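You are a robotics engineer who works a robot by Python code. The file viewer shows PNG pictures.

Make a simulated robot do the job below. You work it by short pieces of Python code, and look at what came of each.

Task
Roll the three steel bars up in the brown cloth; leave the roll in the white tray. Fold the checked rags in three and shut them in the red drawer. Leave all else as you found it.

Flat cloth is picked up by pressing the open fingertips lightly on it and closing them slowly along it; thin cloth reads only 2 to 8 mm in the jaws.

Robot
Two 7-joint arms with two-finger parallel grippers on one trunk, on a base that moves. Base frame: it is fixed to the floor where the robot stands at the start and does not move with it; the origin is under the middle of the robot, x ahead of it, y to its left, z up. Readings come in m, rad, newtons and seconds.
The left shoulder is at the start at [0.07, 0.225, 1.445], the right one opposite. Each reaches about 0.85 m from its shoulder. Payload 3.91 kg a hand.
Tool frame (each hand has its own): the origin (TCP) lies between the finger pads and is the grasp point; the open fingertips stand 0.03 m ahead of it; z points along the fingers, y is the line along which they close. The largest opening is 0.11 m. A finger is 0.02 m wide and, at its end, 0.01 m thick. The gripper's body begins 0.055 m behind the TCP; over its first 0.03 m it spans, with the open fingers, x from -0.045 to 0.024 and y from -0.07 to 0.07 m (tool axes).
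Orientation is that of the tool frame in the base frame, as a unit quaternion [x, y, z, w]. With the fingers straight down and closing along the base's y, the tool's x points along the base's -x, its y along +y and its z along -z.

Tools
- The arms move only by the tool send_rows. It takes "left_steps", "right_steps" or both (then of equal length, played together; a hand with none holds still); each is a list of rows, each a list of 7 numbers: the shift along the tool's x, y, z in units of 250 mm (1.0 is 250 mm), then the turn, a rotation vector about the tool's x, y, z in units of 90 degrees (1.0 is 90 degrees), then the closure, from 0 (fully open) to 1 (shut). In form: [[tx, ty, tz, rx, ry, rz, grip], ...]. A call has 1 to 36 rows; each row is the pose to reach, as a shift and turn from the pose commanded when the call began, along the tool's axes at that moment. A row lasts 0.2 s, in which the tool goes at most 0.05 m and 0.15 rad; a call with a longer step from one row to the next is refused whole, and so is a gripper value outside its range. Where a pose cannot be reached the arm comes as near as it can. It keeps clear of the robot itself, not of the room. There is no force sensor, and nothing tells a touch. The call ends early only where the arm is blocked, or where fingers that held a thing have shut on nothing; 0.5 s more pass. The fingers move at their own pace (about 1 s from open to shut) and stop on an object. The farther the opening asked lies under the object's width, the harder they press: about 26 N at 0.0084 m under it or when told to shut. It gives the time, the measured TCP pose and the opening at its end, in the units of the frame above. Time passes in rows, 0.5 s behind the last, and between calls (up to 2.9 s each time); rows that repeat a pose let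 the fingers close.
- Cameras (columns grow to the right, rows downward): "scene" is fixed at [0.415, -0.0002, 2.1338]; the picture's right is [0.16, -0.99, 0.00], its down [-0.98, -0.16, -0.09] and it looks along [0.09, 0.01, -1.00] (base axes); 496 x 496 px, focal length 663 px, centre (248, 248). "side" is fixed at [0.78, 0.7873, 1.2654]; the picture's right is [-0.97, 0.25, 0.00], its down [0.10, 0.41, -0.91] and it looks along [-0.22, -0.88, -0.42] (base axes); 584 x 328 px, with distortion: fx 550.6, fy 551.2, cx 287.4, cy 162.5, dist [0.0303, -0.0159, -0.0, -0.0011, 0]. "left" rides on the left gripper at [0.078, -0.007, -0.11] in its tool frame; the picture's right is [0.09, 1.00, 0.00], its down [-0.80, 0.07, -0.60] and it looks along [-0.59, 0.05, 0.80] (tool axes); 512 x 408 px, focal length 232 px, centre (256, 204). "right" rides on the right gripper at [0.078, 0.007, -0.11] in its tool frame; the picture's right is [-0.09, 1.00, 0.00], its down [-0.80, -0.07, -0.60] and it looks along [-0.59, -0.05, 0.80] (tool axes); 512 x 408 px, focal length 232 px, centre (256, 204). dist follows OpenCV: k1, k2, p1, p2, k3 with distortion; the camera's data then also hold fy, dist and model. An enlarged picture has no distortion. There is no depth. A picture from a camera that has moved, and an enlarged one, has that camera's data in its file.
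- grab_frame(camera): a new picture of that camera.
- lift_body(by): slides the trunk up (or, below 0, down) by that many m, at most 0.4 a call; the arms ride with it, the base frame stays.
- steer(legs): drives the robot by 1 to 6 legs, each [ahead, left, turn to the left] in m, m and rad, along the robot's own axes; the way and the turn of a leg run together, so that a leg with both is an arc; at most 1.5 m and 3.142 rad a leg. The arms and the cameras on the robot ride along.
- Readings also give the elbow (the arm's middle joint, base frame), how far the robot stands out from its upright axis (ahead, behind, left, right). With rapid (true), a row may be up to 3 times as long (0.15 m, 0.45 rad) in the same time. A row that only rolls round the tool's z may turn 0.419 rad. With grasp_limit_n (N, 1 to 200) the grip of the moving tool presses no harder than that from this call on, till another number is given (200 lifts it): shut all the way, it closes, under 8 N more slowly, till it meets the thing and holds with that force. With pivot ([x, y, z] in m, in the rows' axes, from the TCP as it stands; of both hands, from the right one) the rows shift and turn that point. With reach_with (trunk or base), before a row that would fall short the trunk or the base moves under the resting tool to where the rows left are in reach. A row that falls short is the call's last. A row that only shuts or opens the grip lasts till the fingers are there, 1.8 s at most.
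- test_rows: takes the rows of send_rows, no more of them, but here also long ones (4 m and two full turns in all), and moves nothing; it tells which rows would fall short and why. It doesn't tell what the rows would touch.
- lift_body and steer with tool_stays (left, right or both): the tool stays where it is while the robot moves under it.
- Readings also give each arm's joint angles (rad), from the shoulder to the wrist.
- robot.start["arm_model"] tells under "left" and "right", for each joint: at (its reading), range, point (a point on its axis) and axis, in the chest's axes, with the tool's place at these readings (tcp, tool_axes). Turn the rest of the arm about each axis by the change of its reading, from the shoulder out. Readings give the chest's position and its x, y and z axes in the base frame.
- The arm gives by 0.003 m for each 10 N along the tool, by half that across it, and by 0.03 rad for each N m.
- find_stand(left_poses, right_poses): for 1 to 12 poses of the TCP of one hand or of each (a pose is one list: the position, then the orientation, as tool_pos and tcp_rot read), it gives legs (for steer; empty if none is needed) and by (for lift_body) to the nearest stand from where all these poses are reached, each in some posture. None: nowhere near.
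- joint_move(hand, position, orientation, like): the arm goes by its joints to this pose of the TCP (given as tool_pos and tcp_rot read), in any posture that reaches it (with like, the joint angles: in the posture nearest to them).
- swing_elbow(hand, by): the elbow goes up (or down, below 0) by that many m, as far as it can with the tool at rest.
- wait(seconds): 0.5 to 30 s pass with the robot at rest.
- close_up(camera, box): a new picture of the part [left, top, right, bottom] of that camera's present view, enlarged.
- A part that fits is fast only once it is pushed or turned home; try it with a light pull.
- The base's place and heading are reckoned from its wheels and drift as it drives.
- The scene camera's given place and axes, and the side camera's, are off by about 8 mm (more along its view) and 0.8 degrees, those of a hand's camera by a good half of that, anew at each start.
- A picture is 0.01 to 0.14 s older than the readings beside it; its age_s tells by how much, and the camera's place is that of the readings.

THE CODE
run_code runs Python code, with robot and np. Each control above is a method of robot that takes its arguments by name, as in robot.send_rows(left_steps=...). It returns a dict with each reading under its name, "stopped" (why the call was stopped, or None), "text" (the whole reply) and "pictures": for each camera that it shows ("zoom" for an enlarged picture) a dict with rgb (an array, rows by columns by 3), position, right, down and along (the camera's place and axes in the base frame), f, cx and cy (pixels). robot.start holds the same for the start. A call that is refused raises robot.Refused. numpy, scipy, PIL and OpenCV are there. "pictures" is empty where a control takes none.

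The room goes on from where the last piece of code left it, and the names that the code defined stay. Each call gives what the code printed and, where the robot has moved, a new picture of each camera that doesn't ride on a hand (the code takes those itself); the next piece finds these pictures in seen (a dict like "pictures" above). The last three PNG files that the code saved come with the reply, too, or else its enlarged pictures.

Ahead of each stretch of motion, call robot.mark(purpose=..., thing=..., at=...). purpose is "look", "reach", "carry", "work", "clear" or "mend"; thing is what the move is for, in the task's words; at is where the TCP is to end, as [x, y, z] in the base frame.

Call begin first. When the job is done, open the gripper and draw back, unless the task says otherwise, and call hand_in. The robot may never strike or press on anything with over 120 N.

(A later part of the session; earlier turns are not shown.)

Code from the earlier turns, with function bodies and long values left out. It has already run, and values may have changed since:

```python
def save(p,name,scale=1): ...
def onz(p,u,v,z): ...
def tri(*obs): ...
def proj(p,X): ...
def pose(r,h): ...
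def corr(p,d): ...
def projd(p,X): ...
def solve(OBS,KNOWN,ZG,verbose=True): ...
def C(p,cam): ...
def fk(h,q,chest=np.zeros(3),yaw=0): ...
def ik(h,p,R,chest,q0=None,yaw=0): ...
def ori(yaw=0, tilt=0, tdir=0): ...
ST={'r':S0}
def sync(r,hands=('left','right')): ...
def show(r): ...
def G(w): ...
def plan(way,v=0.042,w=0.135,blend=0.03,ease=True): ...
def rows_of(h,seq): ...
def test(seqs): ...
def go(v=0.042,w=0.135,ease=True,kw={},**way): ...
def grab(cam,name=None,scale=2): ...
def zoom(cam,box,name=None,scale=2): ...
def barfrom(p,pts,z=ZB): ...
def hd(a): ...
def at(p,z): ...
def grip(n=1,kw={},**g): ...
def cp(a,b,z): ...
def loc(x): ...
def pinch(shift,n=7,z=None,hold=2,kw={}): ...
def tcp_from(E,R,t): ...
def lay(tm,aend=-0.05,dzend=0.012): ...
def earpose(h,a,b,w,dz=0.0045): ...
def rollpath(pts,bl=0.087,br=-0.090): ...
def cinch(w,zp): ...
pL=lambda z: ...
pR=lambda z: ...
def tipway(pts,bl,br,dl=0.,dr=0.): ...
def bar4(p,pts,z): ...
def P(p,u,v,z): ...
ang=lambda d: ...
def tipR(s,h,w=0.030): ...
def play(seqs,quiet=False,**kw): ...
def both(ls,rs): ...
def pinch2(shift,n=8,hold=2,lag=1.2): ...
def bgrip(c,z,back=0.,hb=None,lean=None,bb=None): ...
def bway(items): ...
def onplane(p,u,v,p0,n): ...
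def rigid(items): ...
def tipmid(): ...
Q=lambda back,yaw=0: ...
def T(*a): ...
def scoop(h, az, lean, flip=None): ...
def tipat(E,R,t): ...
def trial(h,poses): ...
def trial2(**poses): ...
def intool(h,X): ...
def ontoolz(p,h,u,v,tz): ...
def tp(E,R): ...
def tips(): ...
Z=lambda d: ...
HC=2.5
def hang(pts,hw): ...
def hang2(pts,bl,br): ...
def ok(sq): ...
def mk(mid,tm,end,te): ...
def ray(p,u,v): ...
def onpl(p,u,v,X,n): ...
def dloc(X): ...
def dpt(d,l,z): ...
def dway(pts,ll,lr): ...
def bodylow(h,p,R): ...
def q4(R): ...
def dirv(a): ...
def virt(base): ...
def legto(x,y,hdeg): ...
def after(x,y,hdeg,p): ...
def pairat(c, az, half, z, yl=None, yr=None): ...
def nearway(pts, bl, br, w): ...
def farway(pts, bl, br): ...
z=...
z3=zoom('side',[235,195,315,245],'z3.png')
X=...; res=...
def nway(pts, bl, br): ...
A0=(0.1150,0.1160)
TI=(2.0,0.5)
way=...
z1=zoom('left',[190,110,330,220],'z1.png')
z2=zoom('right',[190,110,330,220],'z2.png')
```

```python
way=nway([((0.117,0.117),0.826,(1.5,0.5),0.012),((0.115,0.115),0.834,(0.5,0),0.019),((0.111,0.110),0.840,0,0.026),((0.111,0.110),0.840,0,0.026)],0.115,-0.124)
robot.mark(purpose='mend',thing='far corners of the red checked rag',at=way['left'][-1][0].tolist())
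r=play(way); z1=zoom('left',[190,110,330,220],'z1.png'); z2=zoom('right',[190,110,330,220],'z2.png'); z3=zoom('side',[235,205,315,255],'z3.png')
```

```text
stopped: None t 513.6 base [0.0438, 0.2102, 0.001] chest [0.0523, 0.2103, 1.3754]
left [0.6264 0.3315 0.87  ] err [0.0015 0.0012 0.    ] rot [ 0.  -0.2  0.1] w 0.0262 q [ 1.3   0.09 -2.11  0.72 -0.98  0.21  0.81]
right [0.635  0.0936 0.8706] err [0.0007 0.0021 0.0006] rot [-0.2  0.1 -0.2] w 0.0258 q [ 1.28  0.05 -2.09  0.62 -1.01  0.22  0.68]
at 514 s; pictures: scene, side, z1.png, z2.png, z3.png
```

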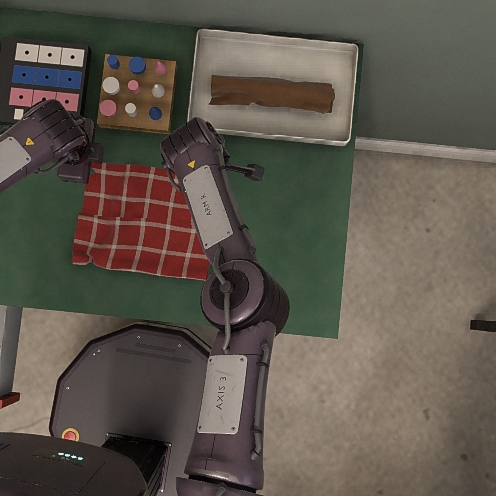

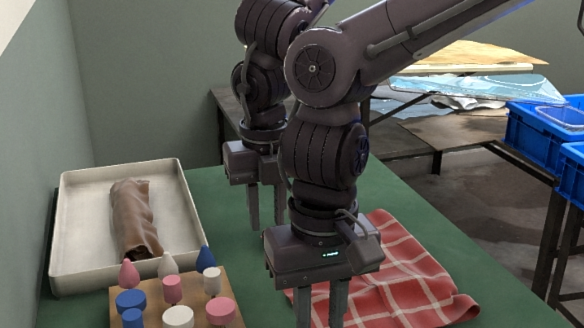

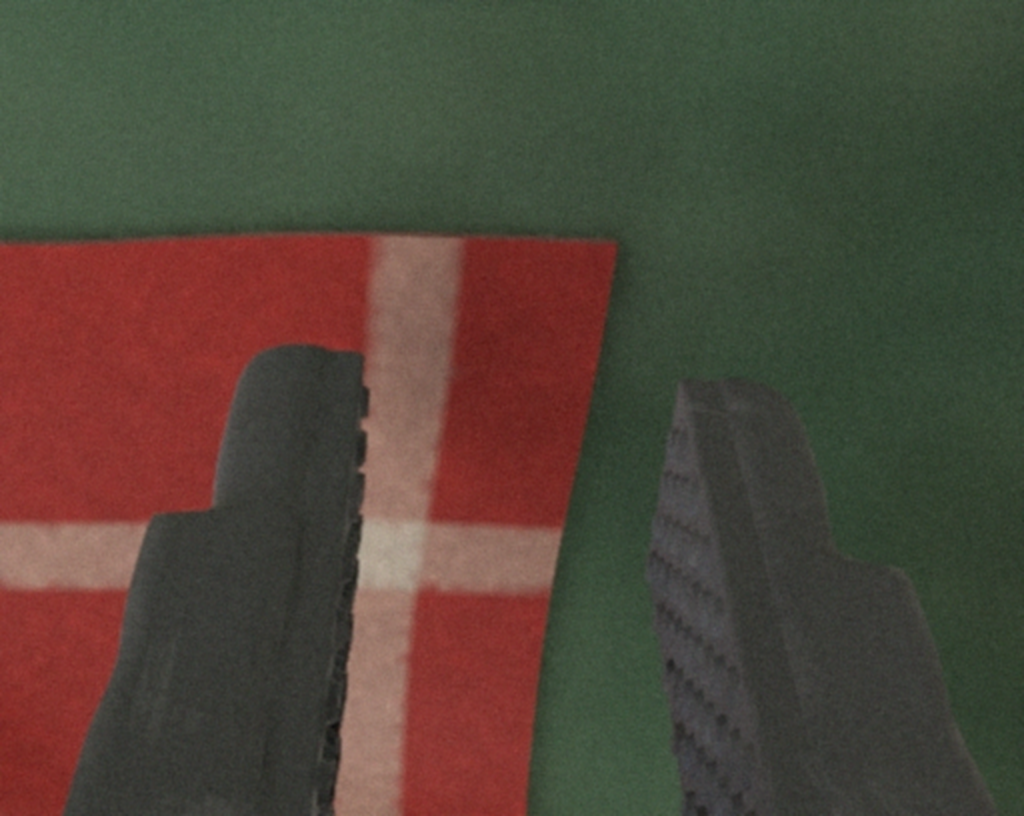

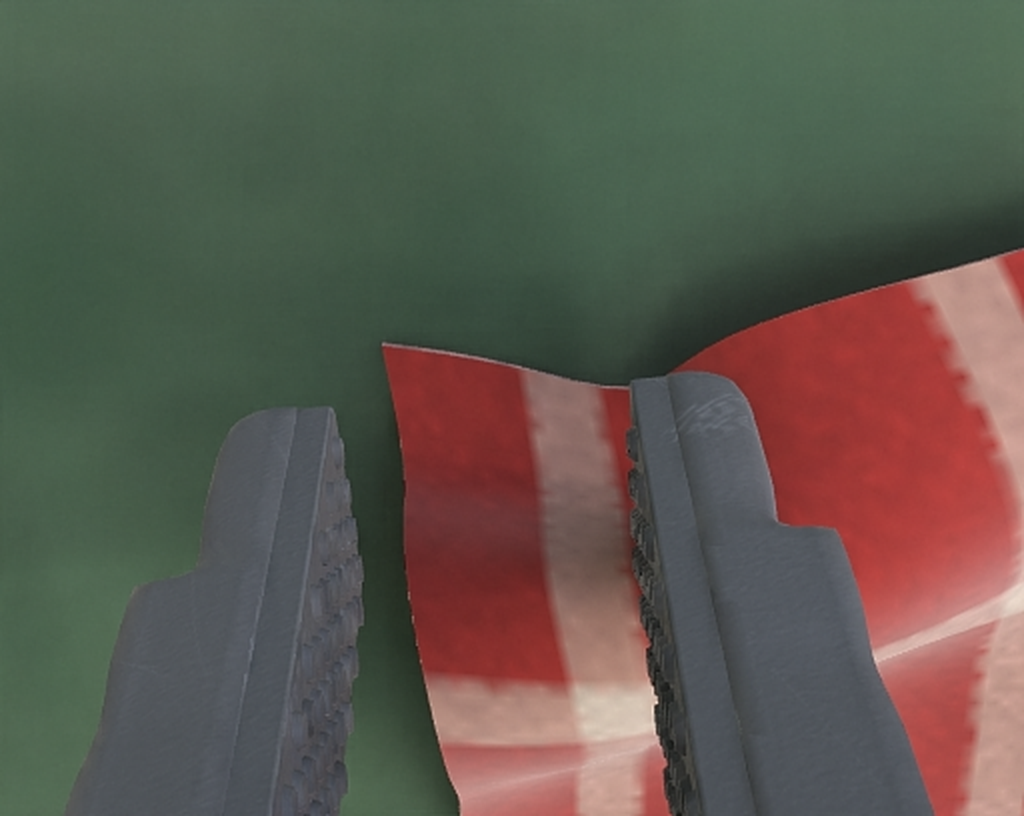

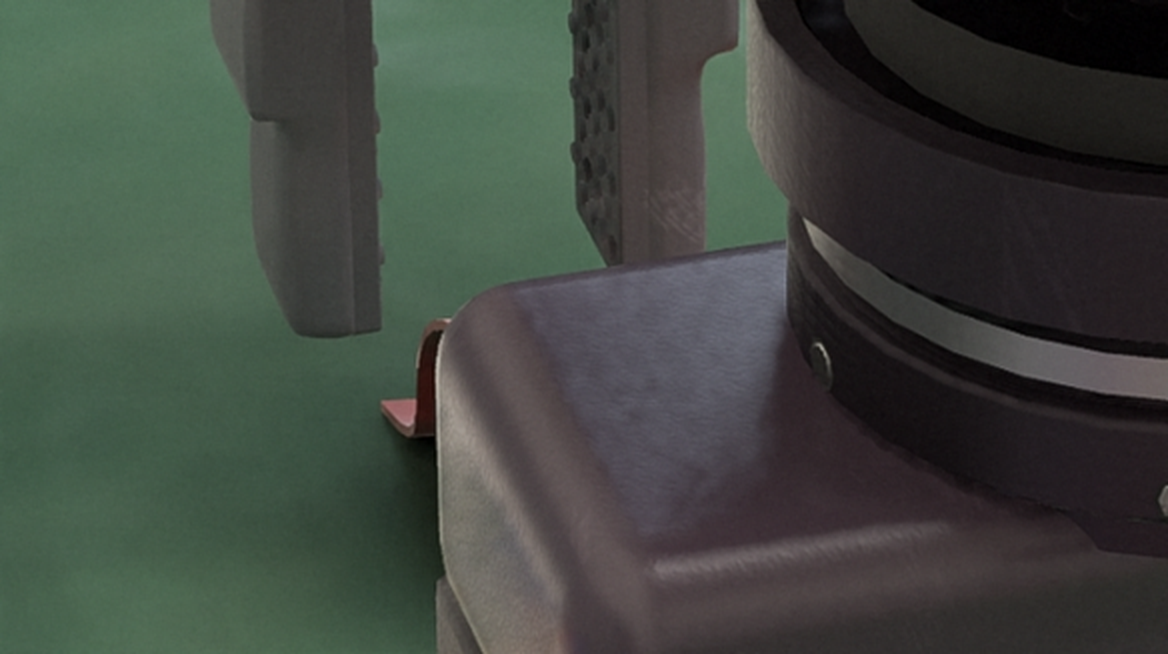

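```python
eL=loc(P(z1,590,400,0.8215)); X,res=T((z3,381,402),(z2,383,343)); eR=loc(X); print(eL,eR,res,loc(P(z2,404,480,0.826)))
A0=(eL[0]-0.020-0.0015,eR[0]-0.020-0.001); print(A0)
pts=[(A0,zz,0,0.027) for zz in (0.833,0.826,0.8215,0.8197)]+[(A0,0.8197,0,0.0235),(A0,0.8197,0,0.020),(A0,0.8197,0,0.020),(A0,0.8202,-5,0.0165),(A0,0.8208,-11,0.0165),(A0,0.821,-14,0.013)]
way=nway(pts,0.116,-0.122)
robot.mark(purpose='mend',thing='far corners of the red checked rag',at=way['left'][-1][0].tolist())
r=play(way); z1=zoom('left',[190,110,330,220],'z1.png'); z2=zoom('right',[190,110,330,220],'z2.png')
```

```text
[0.1336 0.1132 0.8215] [ 0.1341 -0.1282  0.8201] [0.0005, 0.0005] [ 0.1329 -0.1153  0.826 ]
(np.float64(0.11209959606108268), np.float64(0.11313684259678324))
stopped: None t 516.0 base [0.0439, 0.2102, 0.001] chest [0.0511, 0.2102, 1.3754]
left [0.6145 0.3326 0.8547] err [0.0025 0.0019 0.003 ] rot [0.  0.  0.1] w 0.0129 q [ 1.29  0.27 -2.08  1.08 -0.78 -0.18  0.92]
right [0.6244 0.0942 0.8543] err [0.001  0.0012 0.0026] rot [0.1 0.1 0. ] w 0.0128 q [ 1.26  0.28 -2.02  1.03 -0.78 -0.18  0.77]
at 516 s; pictures: scene, side, z1.png, z2.png
```

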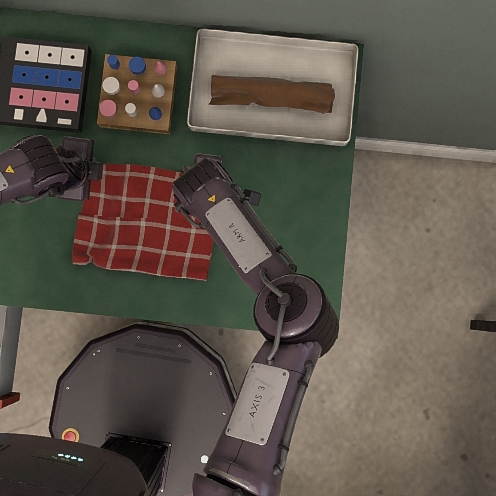

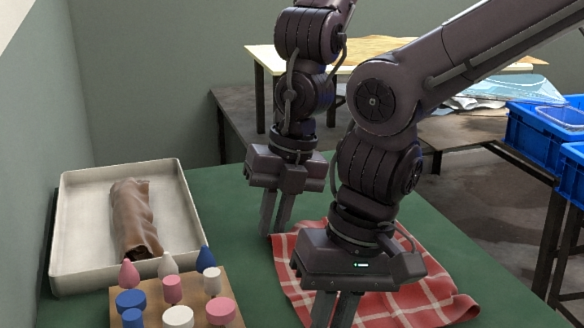

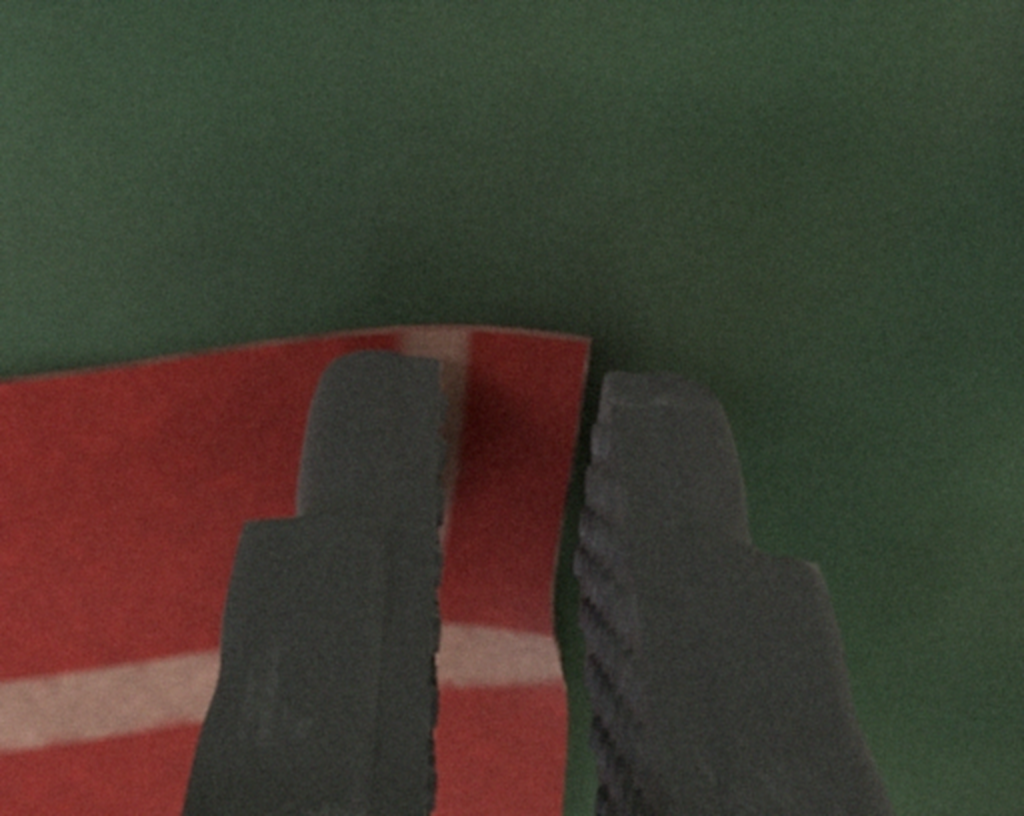

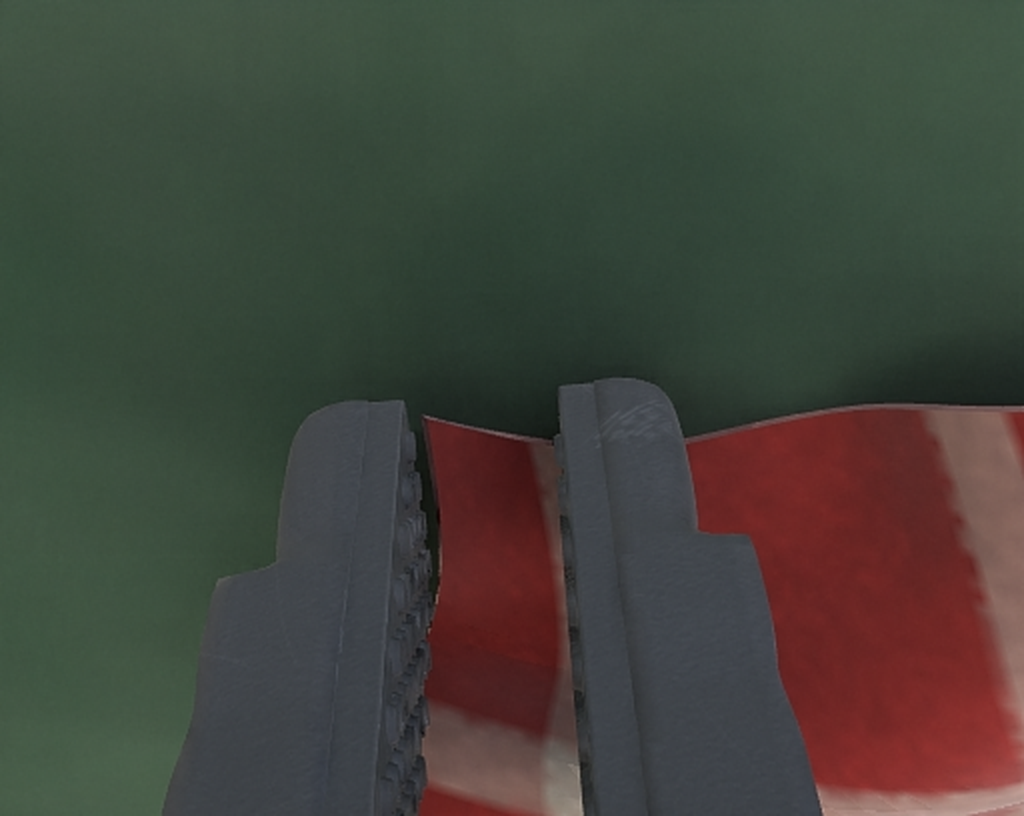

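```python
def heelway(pts,bl,br):
    way={'left':[],'right':[]}
    pr_=lambda x:(x if hasattr(x,'__len__') else (x,x))
    for a,zz,ti,w in pts:
        for h,s,aa,b,z_ in zip(('left','right'),(1,-1),pr_(a),(bl,br),pr_(zz)):
            R=ori(-90*s+HC,ti,HC); way[h].append((tcp_from(cp(aa,b,z_),R,[0,-s*(w/2+0.010),0.03]),R,G(w)))
    return way
H0=(A0[0]-0.0097,A0[1]-0.0097)
pts=[(H0,0.8192,-20,0.0095),(H0,0.8195,-27,0.0095),(H0,0.8195,-34,0.0095),(H0,0.8195,-41,0.006),(H0,0.8195,-47,0.006),(H0,0.8195,-47,0.006)]
way=heelway(pts,0.116,-0.122); print(ok(way))
if ok(way).startswith('ok'):
    r=play(way); z1=zoom('left',[190,110,330,220],'z1.png'); z2=zoom('right',[190,110,330,220],'z2.png'); z3=zoom('side',[235,205,335,328],'z3.png')
```

```text
ok 6
stopped: None t 517.6 base [0.0438, 0.2102, 0.001] chest [0.0503, 0.2103, 1.3761]
left [0.5909 0.3314 0.8512] err [0.0007 0.0016 0.0017] rot [ 0.1 -0.1 -0.1] w 0.0048 q [ 1.19  0.4  -2.26  1.42 -0.09 -0.9   0.73]
right [0.6011 0.0936 0.8514] err [-0.0005  0.0015  0.0019] rot [-0.  -0.3 -0.1] w 0.0061 q [ 1.19  0.43 -2.26  1.4  -0.01 -0.83  0.6 ]
at 518 s; pictures: scene, side, z1.png, z2.png, z3.png
```

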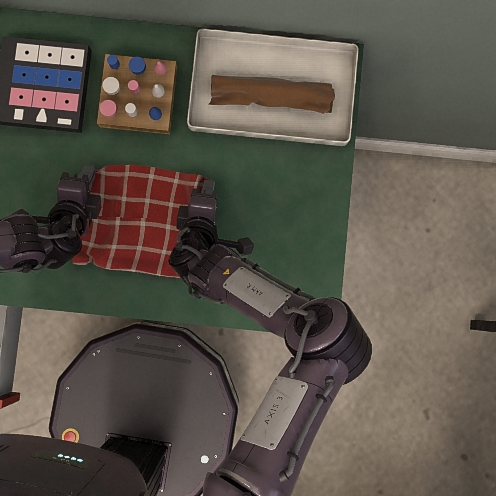

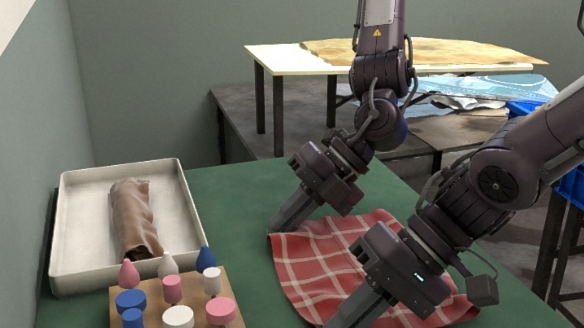

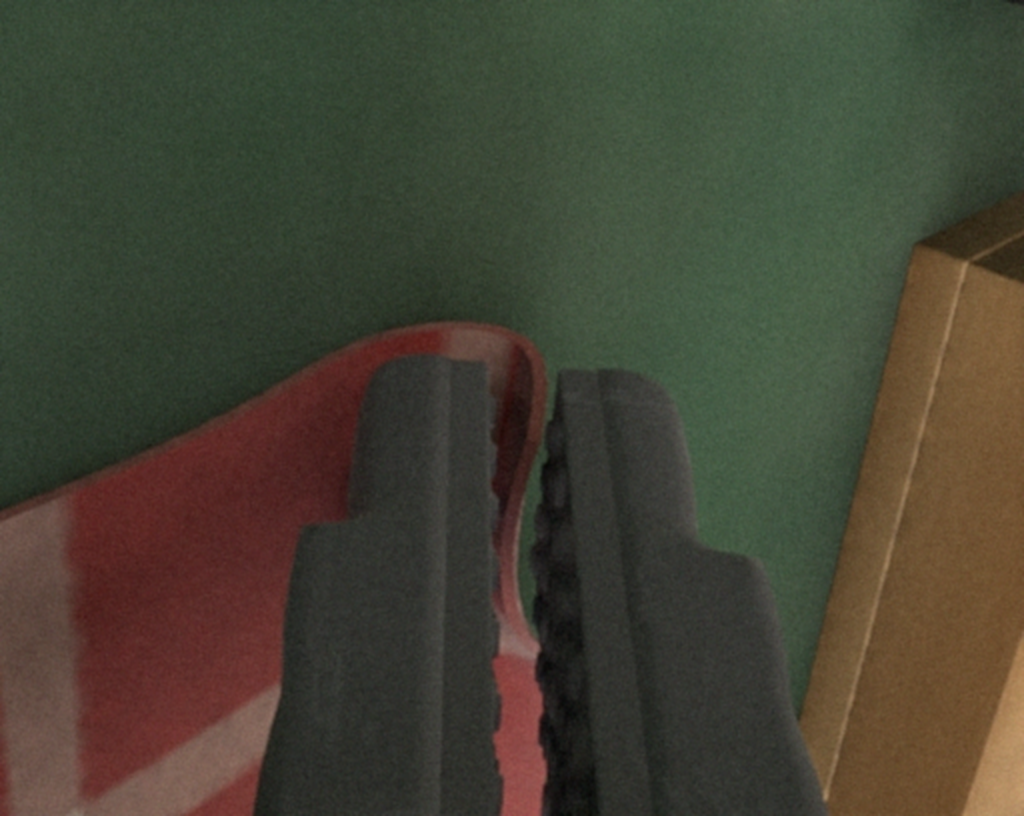

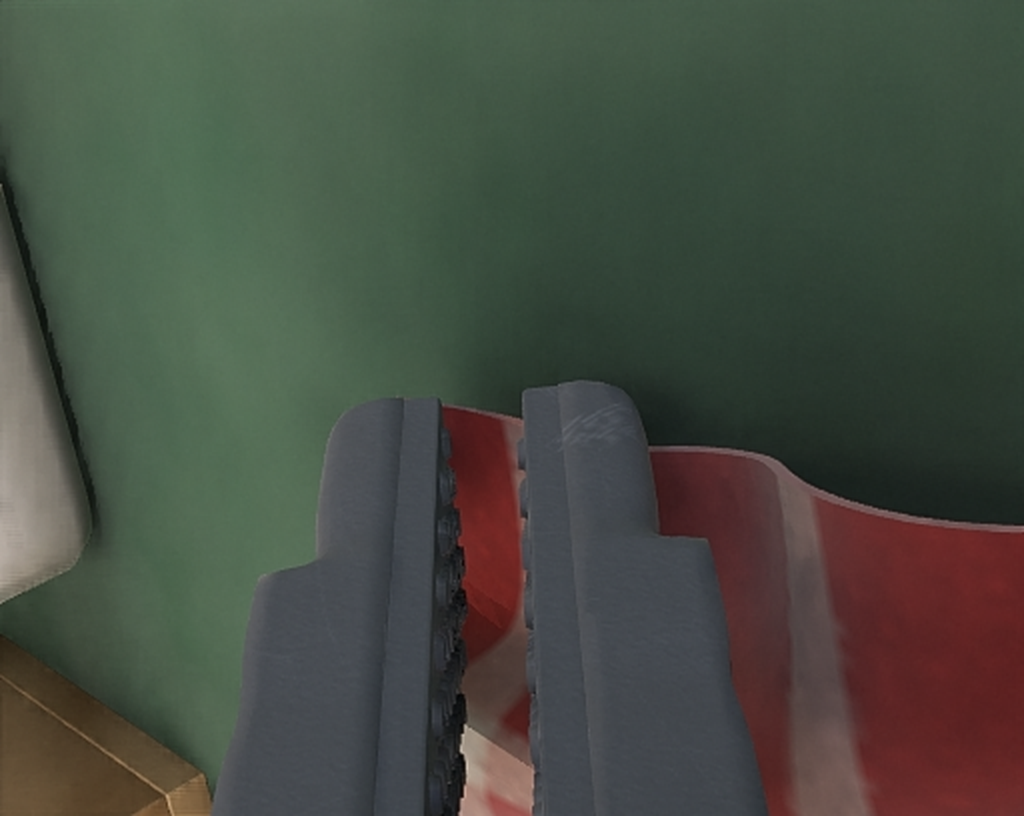

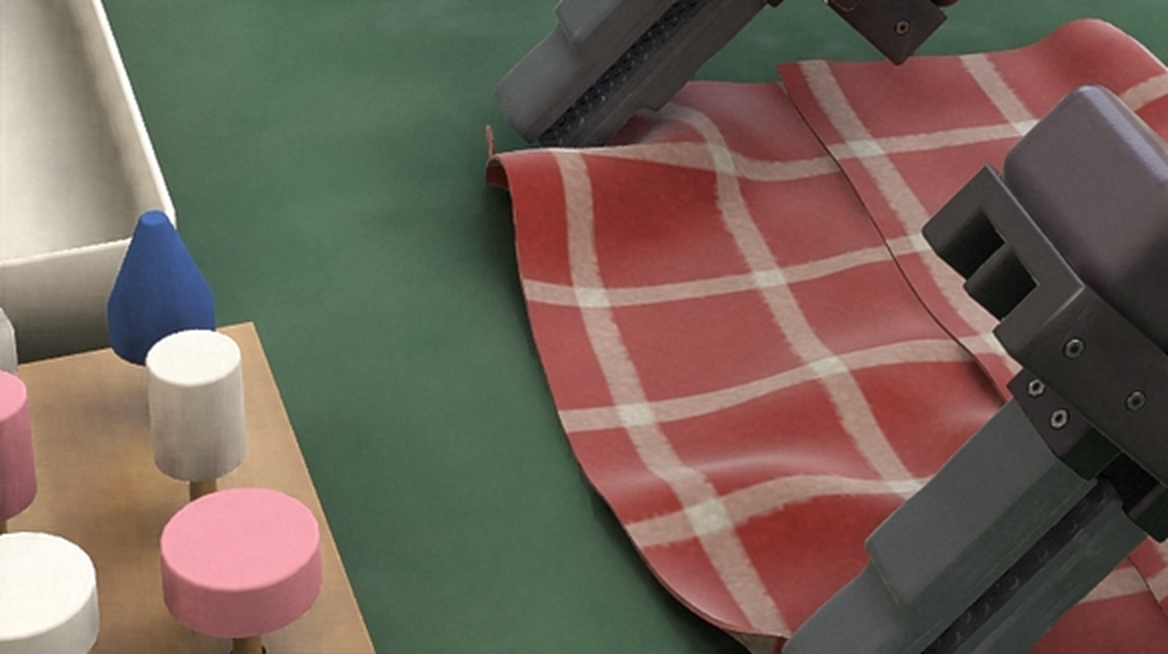

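```python
L=heelway([(H0,0.8205,-47,0.0)]*2+[(H0,0.823,-44,0.0)]+[(H0,0.825,-42,0.0)]*4,0.116,-0.122)['left']
Rr=heelway([(H0,0.826,-45,0.006),(H0,0.833,-38,0.012),(H0,0.838,-30,0.02),(H0,0.841,-22,0.027),(H0,0.842,-14,0.028),(H0,0.842,-6,0.028),(H0,0.842,-2,0.028)],0.116,-0.122)['right']
way=both(L,Rr); print(ok(way))
if ok(way).startswith('ok'):
    r=play(way); z1=zoom('left',[190,110,330,220],'z1.png'); z2=zoom('right',[190,110,330,220],'z2.png'); z3=zoom('side',[245,200,325,250],'z3.png')
```

```text
ok 7
stopped: None t 520.1 base [0.0438, 0.2102, 0.001] chest [0.0517, 0.2108, 1.3759]
left [0.592  0.3309 0.8532] err [ 0.0014  0.0011 -0.0008] rot [-0.1 -0.3  0.1] w 0.0017 q [ 1.19  0.44 -2.17  1.43 -0.23 -0.83  0.74]
right [0.6381 0.0955 0.8735] err [0.0005 0.0019 0.0007] rot [-0.  -0.1 -0.1] w 0.0265 q [ 1.23  0.1  -1.87  0.63 -1.07  0.03  0.56]
at 520 s; pictures: scene, side, z1.png, z2.png, z3.png
```

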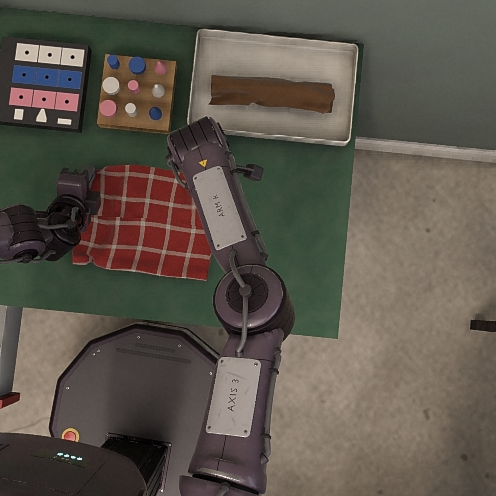

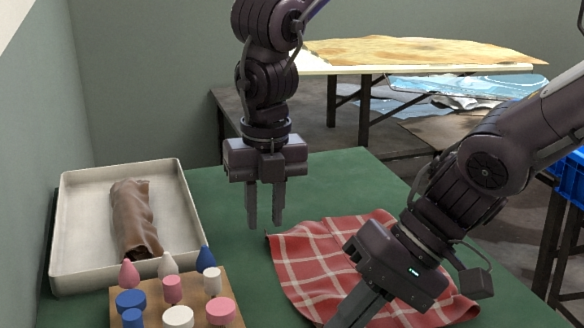

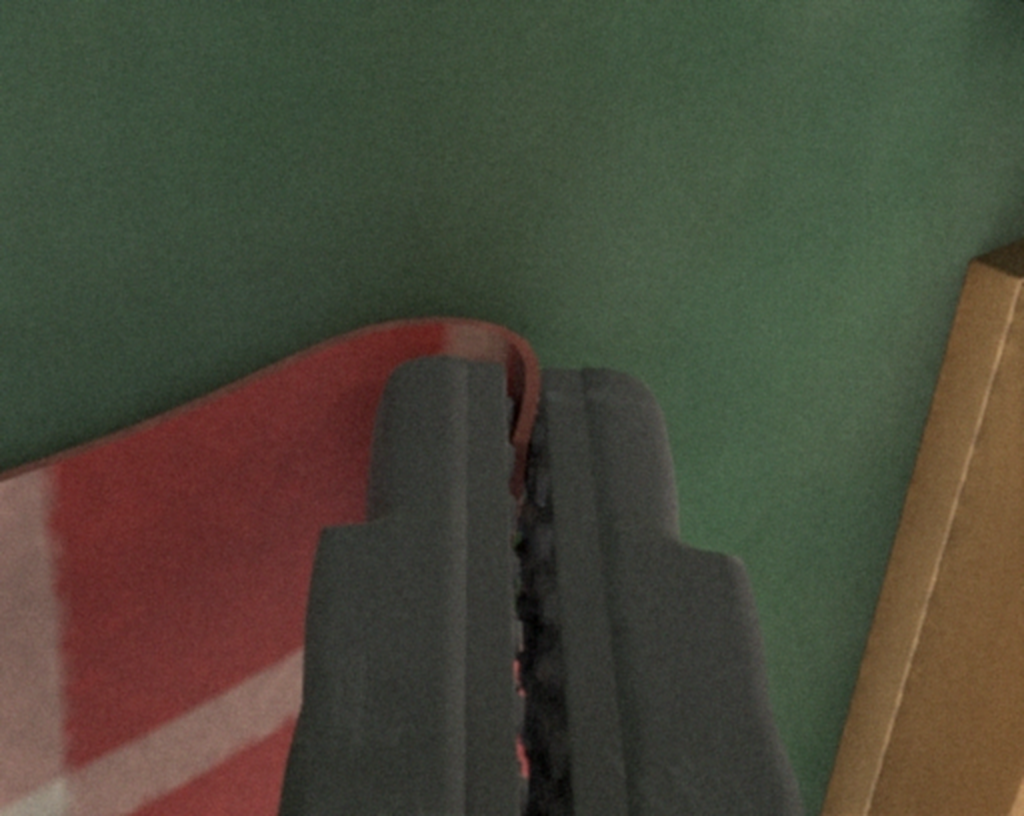

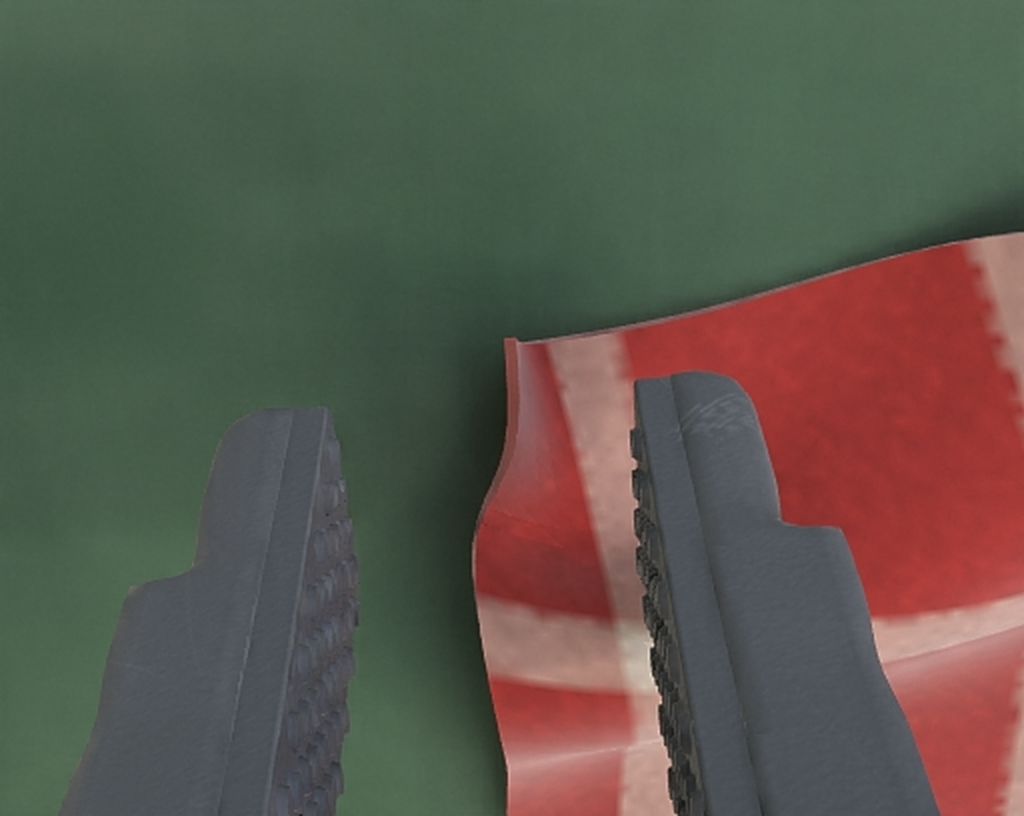

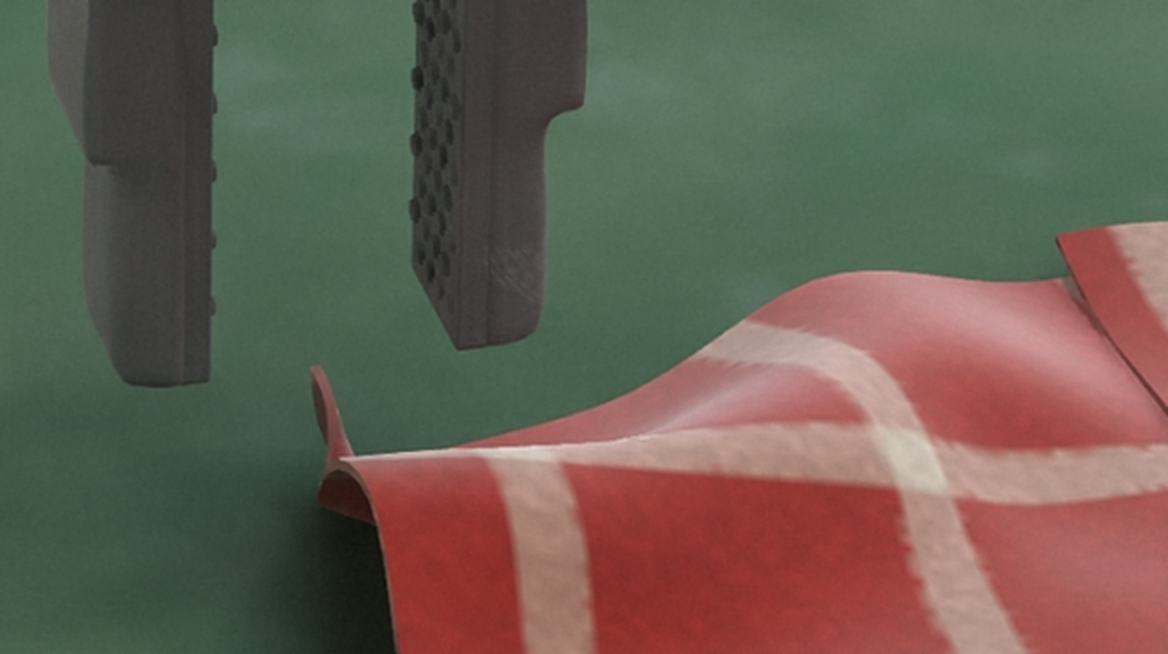

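```python
X,res=T((z3,315,367),(z2,511,340)); e=loc(X); print(e,res,loc(P(z2,555,345,0.822)),loc(P(z2,474,550,0.823)))
bR=e[1]+0.007-0.0015; aR=e[0]-0.002-0.0005
R0=ori(90+HC,0,HC)
robot.mark(purpose='reach',thing='far right corner of the red checked rag',at=cp(aR,bR,0.851).tolist())
sq=[(cp(aR,bR,zz),R0,G(0.024)) for zz in (0.868,0.860,0.854,0.8512)]+[(cp(aR,bR,0.8512),R0,G(w)) for w in (0.018,0.012,0.006,0,0)]
r=play({'right':sq}); z2=zoom('right',[190,110,330,220],'z2.png'); z3=zoom('side',[245,200,325,250],'z3.png')
print({h:loc(x) for h,x in tips().items()})
```

```text
[ 0.1258 -0.1293  0.8314] [0.0006, 0.0006] [ 0.1213 -0.1239  0.822 ] [ 0.1319 -0.1006  0.823 ]
stopped: None t 523.8 base [0.0438, 0.2102, 0.001] chest [0.0512, 0.2111, 1.3744]
left [0.5918 0.3314 0.8536] err [ 0.0012  0.0016 -0.0004] rot [-0.2 -0.4  0. ] w 0.0017 q [ 1.19  0.44 -2.17  1.43 -0.23 -0.84  0.74]
right [0.6374 0.0942 0.8515] err [0.0028 0.0025 0.0003] rot [ 0.2  0.2 -0.1] w 0.0019 q [ 1.18 -0.04 -1.98  0.35 -1.05  0.2   0.5 ]
{'left': array([0.1098, 0.116 , 0.8317]), 'right': array([ 0.1233, -0.1238,  0.8212])}
at 524 s; pictures: scene, side, z2.png, z3.png
```

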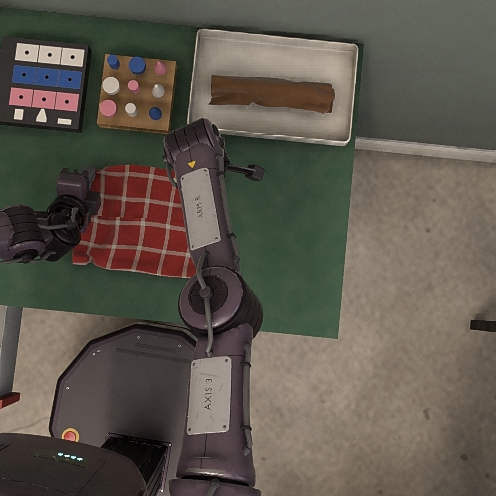

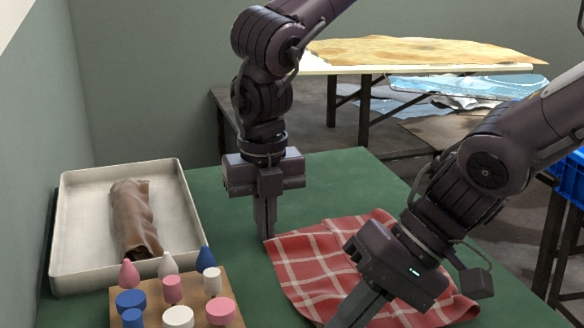

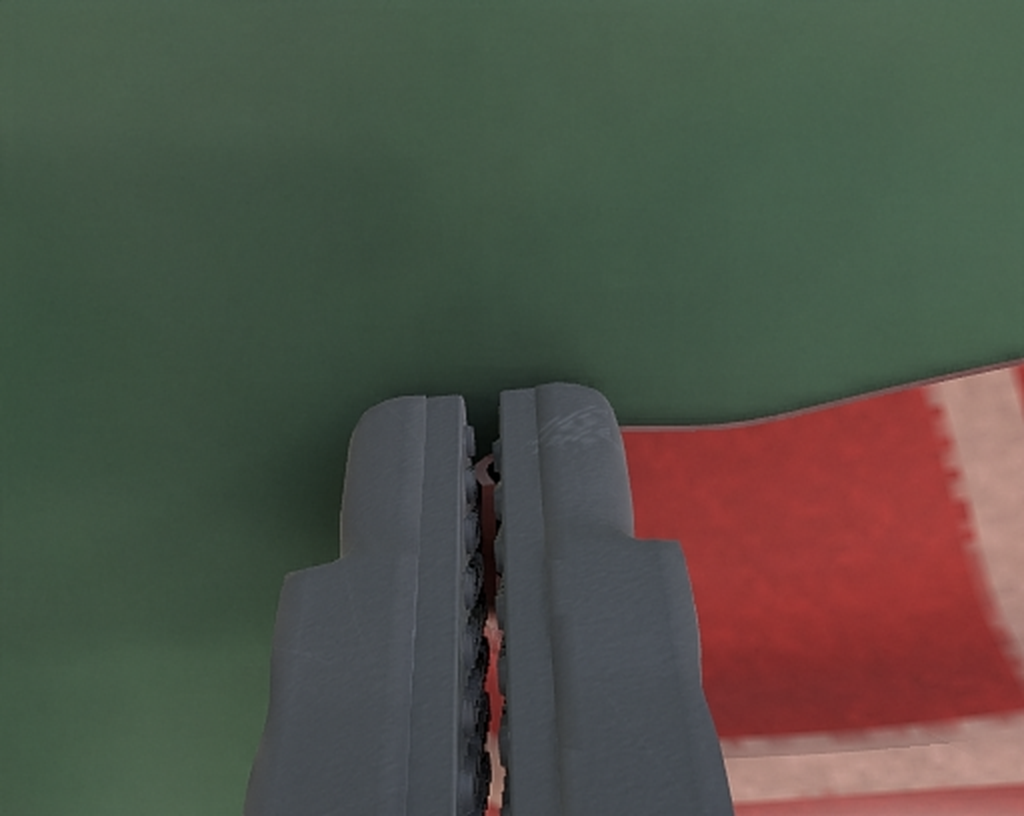

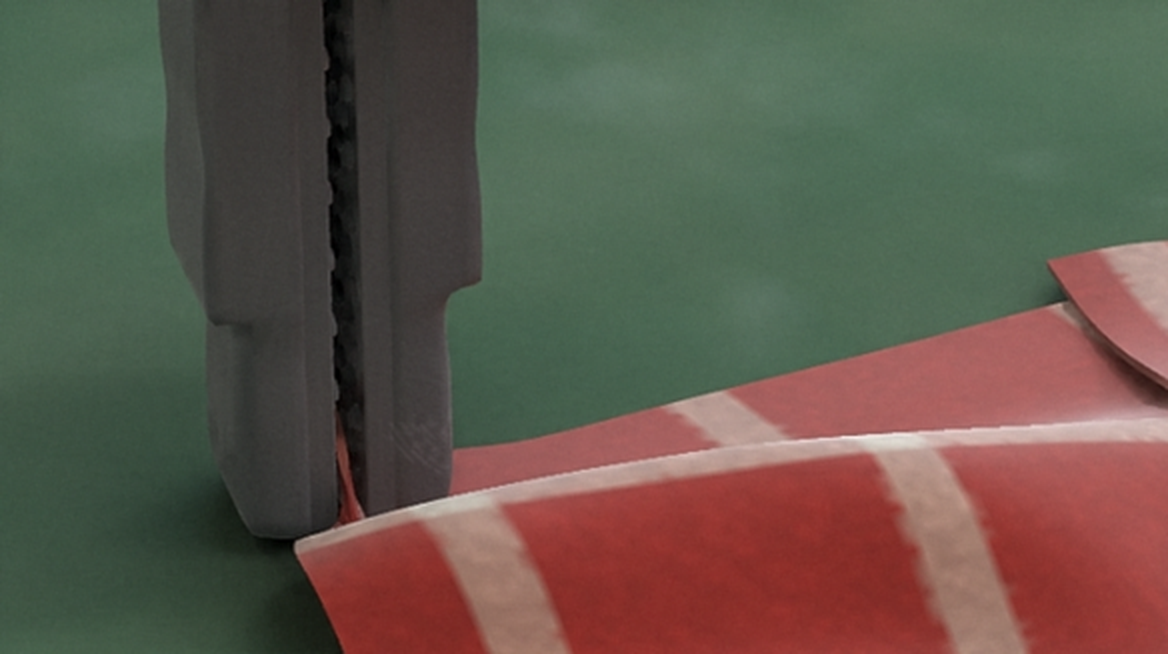

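```python
def hang3(pts):
    way={'left':[],'right':[]}; pr_=lambda x:(x if hasattr(x,'__len__') else (x,x))
    for a,dz,ti,b,g in pts:
        for h,s,aa,d_,t_,b_ in zip(('left','right'),(1,-1),pr_(a),pr_(dz),pr_(ti),b):
            R=ori(-90*s+HC,t_,HC); way[h].append((tp(cp(aa,b_,0.821+d_),R),R,g))
    return way
way=hang3([((0.108,0.118),(0.028,0.022),(-38,-5),(0.115,-0.126),None),(0.088,0.062,(-32,-16),(0.114,-0.131),None),(0.036,0.082,(-30,-25),(0.113,-0.135),None),(-0.02,0.058,-33,(0.113,-0.136),None),(-0.053,0.024,-40,(0.112,-0.136),None)])
sq=plan(way,v=[0.012,0.025,0.025,0.025,0.018]); print(ok(sq))
if ok(sq).startswith('ok'):
    robot.mark(purpose='work',thing='fold the red checked rag in three',at=way['left'][-1][0].tolist())
    r=play(sq)
    z1=zoom('left',[180,80,400,260],'z1.png'); z2=zoom('right',[130,80,350,260],'z2.png'); z=zoom('scene',[50,150,230,310],'z.png')
```

```text
ok 14
stopped: None t 527.6 base [0.0438, 0.2102, 0.001] chest [0.0497, 0.2099, 1.3754]
left [0.4308 0.3199 0.8677] err [ 0.0019  0.0012 -0.0003] rot [ 0.2 -0.1 -0.1] w 0.0017 q [ 1.22  0.47 -2.36  1.87 -0.23 -1.2   0.93]
right [0.4403 0.0731 0.8683] err [0.0006 0.0021 0.0003] rot [0.2 0.3 0.2] w 0.0019 q [ 1.16  0.68 -2.36  1.9   0.22 -1.07  0.37]
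at 528 s; pictures: scene, side, z1.png, z2.png, z.png
```

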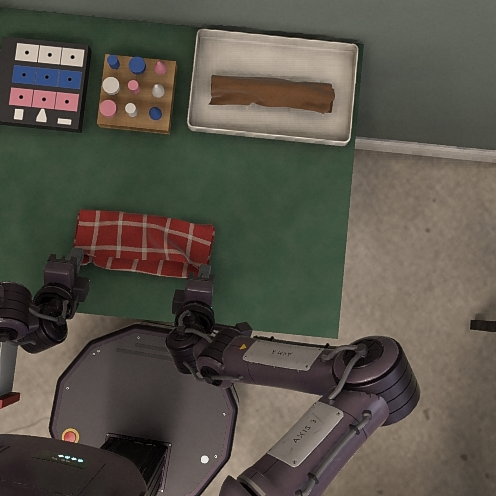

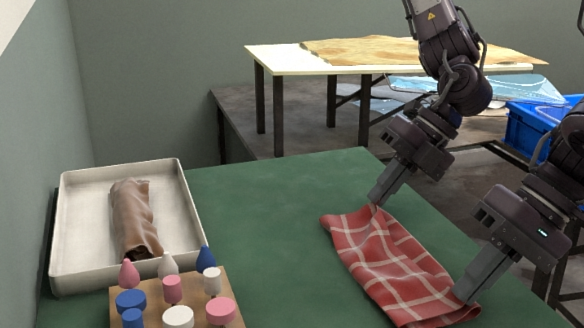

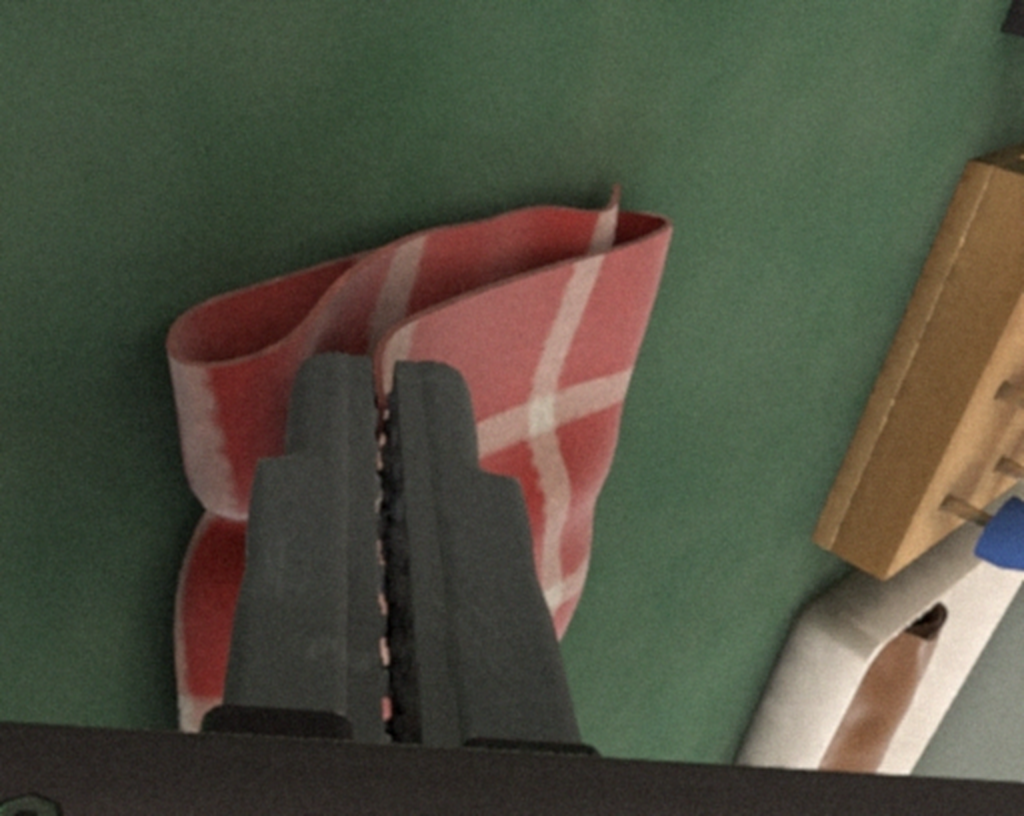

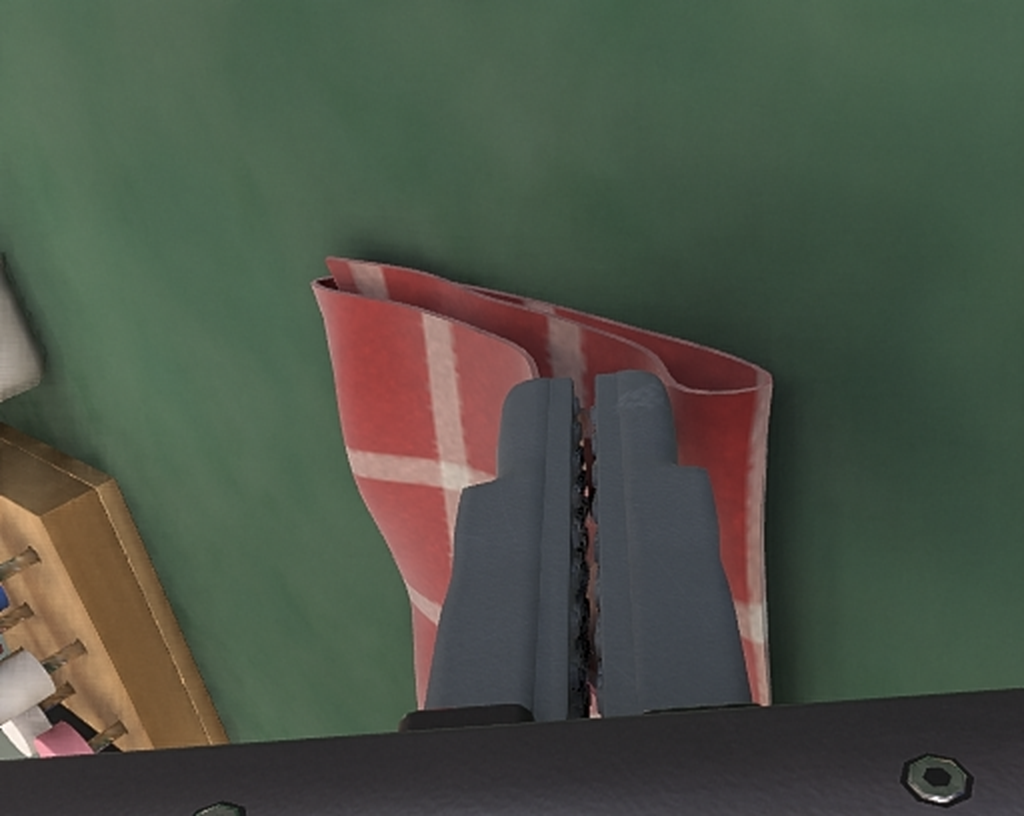

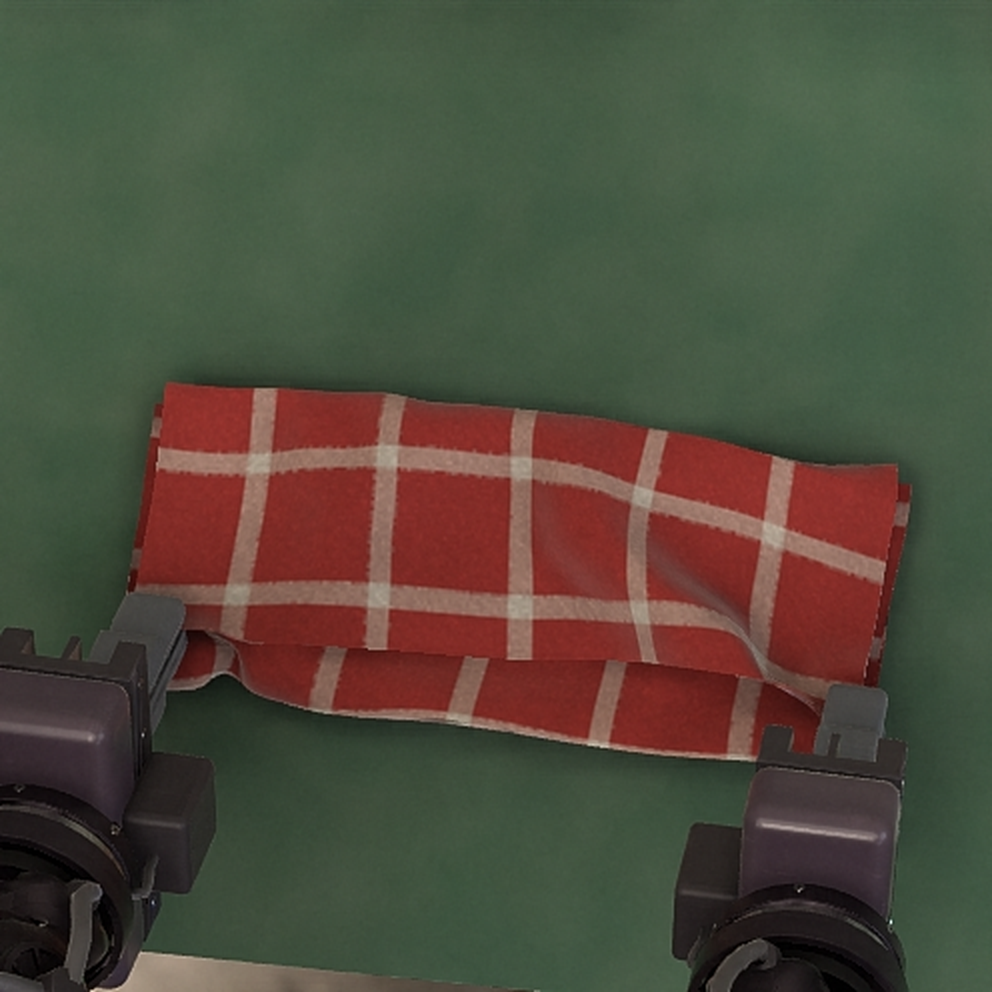

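```python
way=hang3([(-0.058,0.028,-40,(0.114,-0.140),None),(-0.066,0.027,-40,(0.114,-0.142),None)])
robot.mark(purpose='work',thing='fold the red checked rag in three',at=way['left'][-1][0].tolist())
r=go(v=0.005,**way)
z1=zoom('left',[180,80,400,260],'z1.png'); z2=zoom('right',[130,80,350,260],'z2.png'); z=zoom('scene',[50,150,230,310],'z.png')
```

```text
stopped: None t 529.7 base [0.0438, 0.2102, 0.001] chest [0.0495, 0.2098, 1.3746]
left [0.4169 0.3217 0.871 ] err [0.0011 0.0015 0.    ] rot [ 0.2 -0.1 -0. ] w 0.0017 q [ 1.23  0.47 -2.39  1.91 -0.22 -1.23  0.94]
right [0.4276 0.0664 0.8715] err [0.0006 0.002  0.0005] rot [ 0.2 -0.1  0.1] w 0.0019 q [ 1.08  0.74 -2.33  1.93  0.38 -1.07  0.17]
at 530 s; pictures: scene, side, z1.png, z2.png, z.png
```

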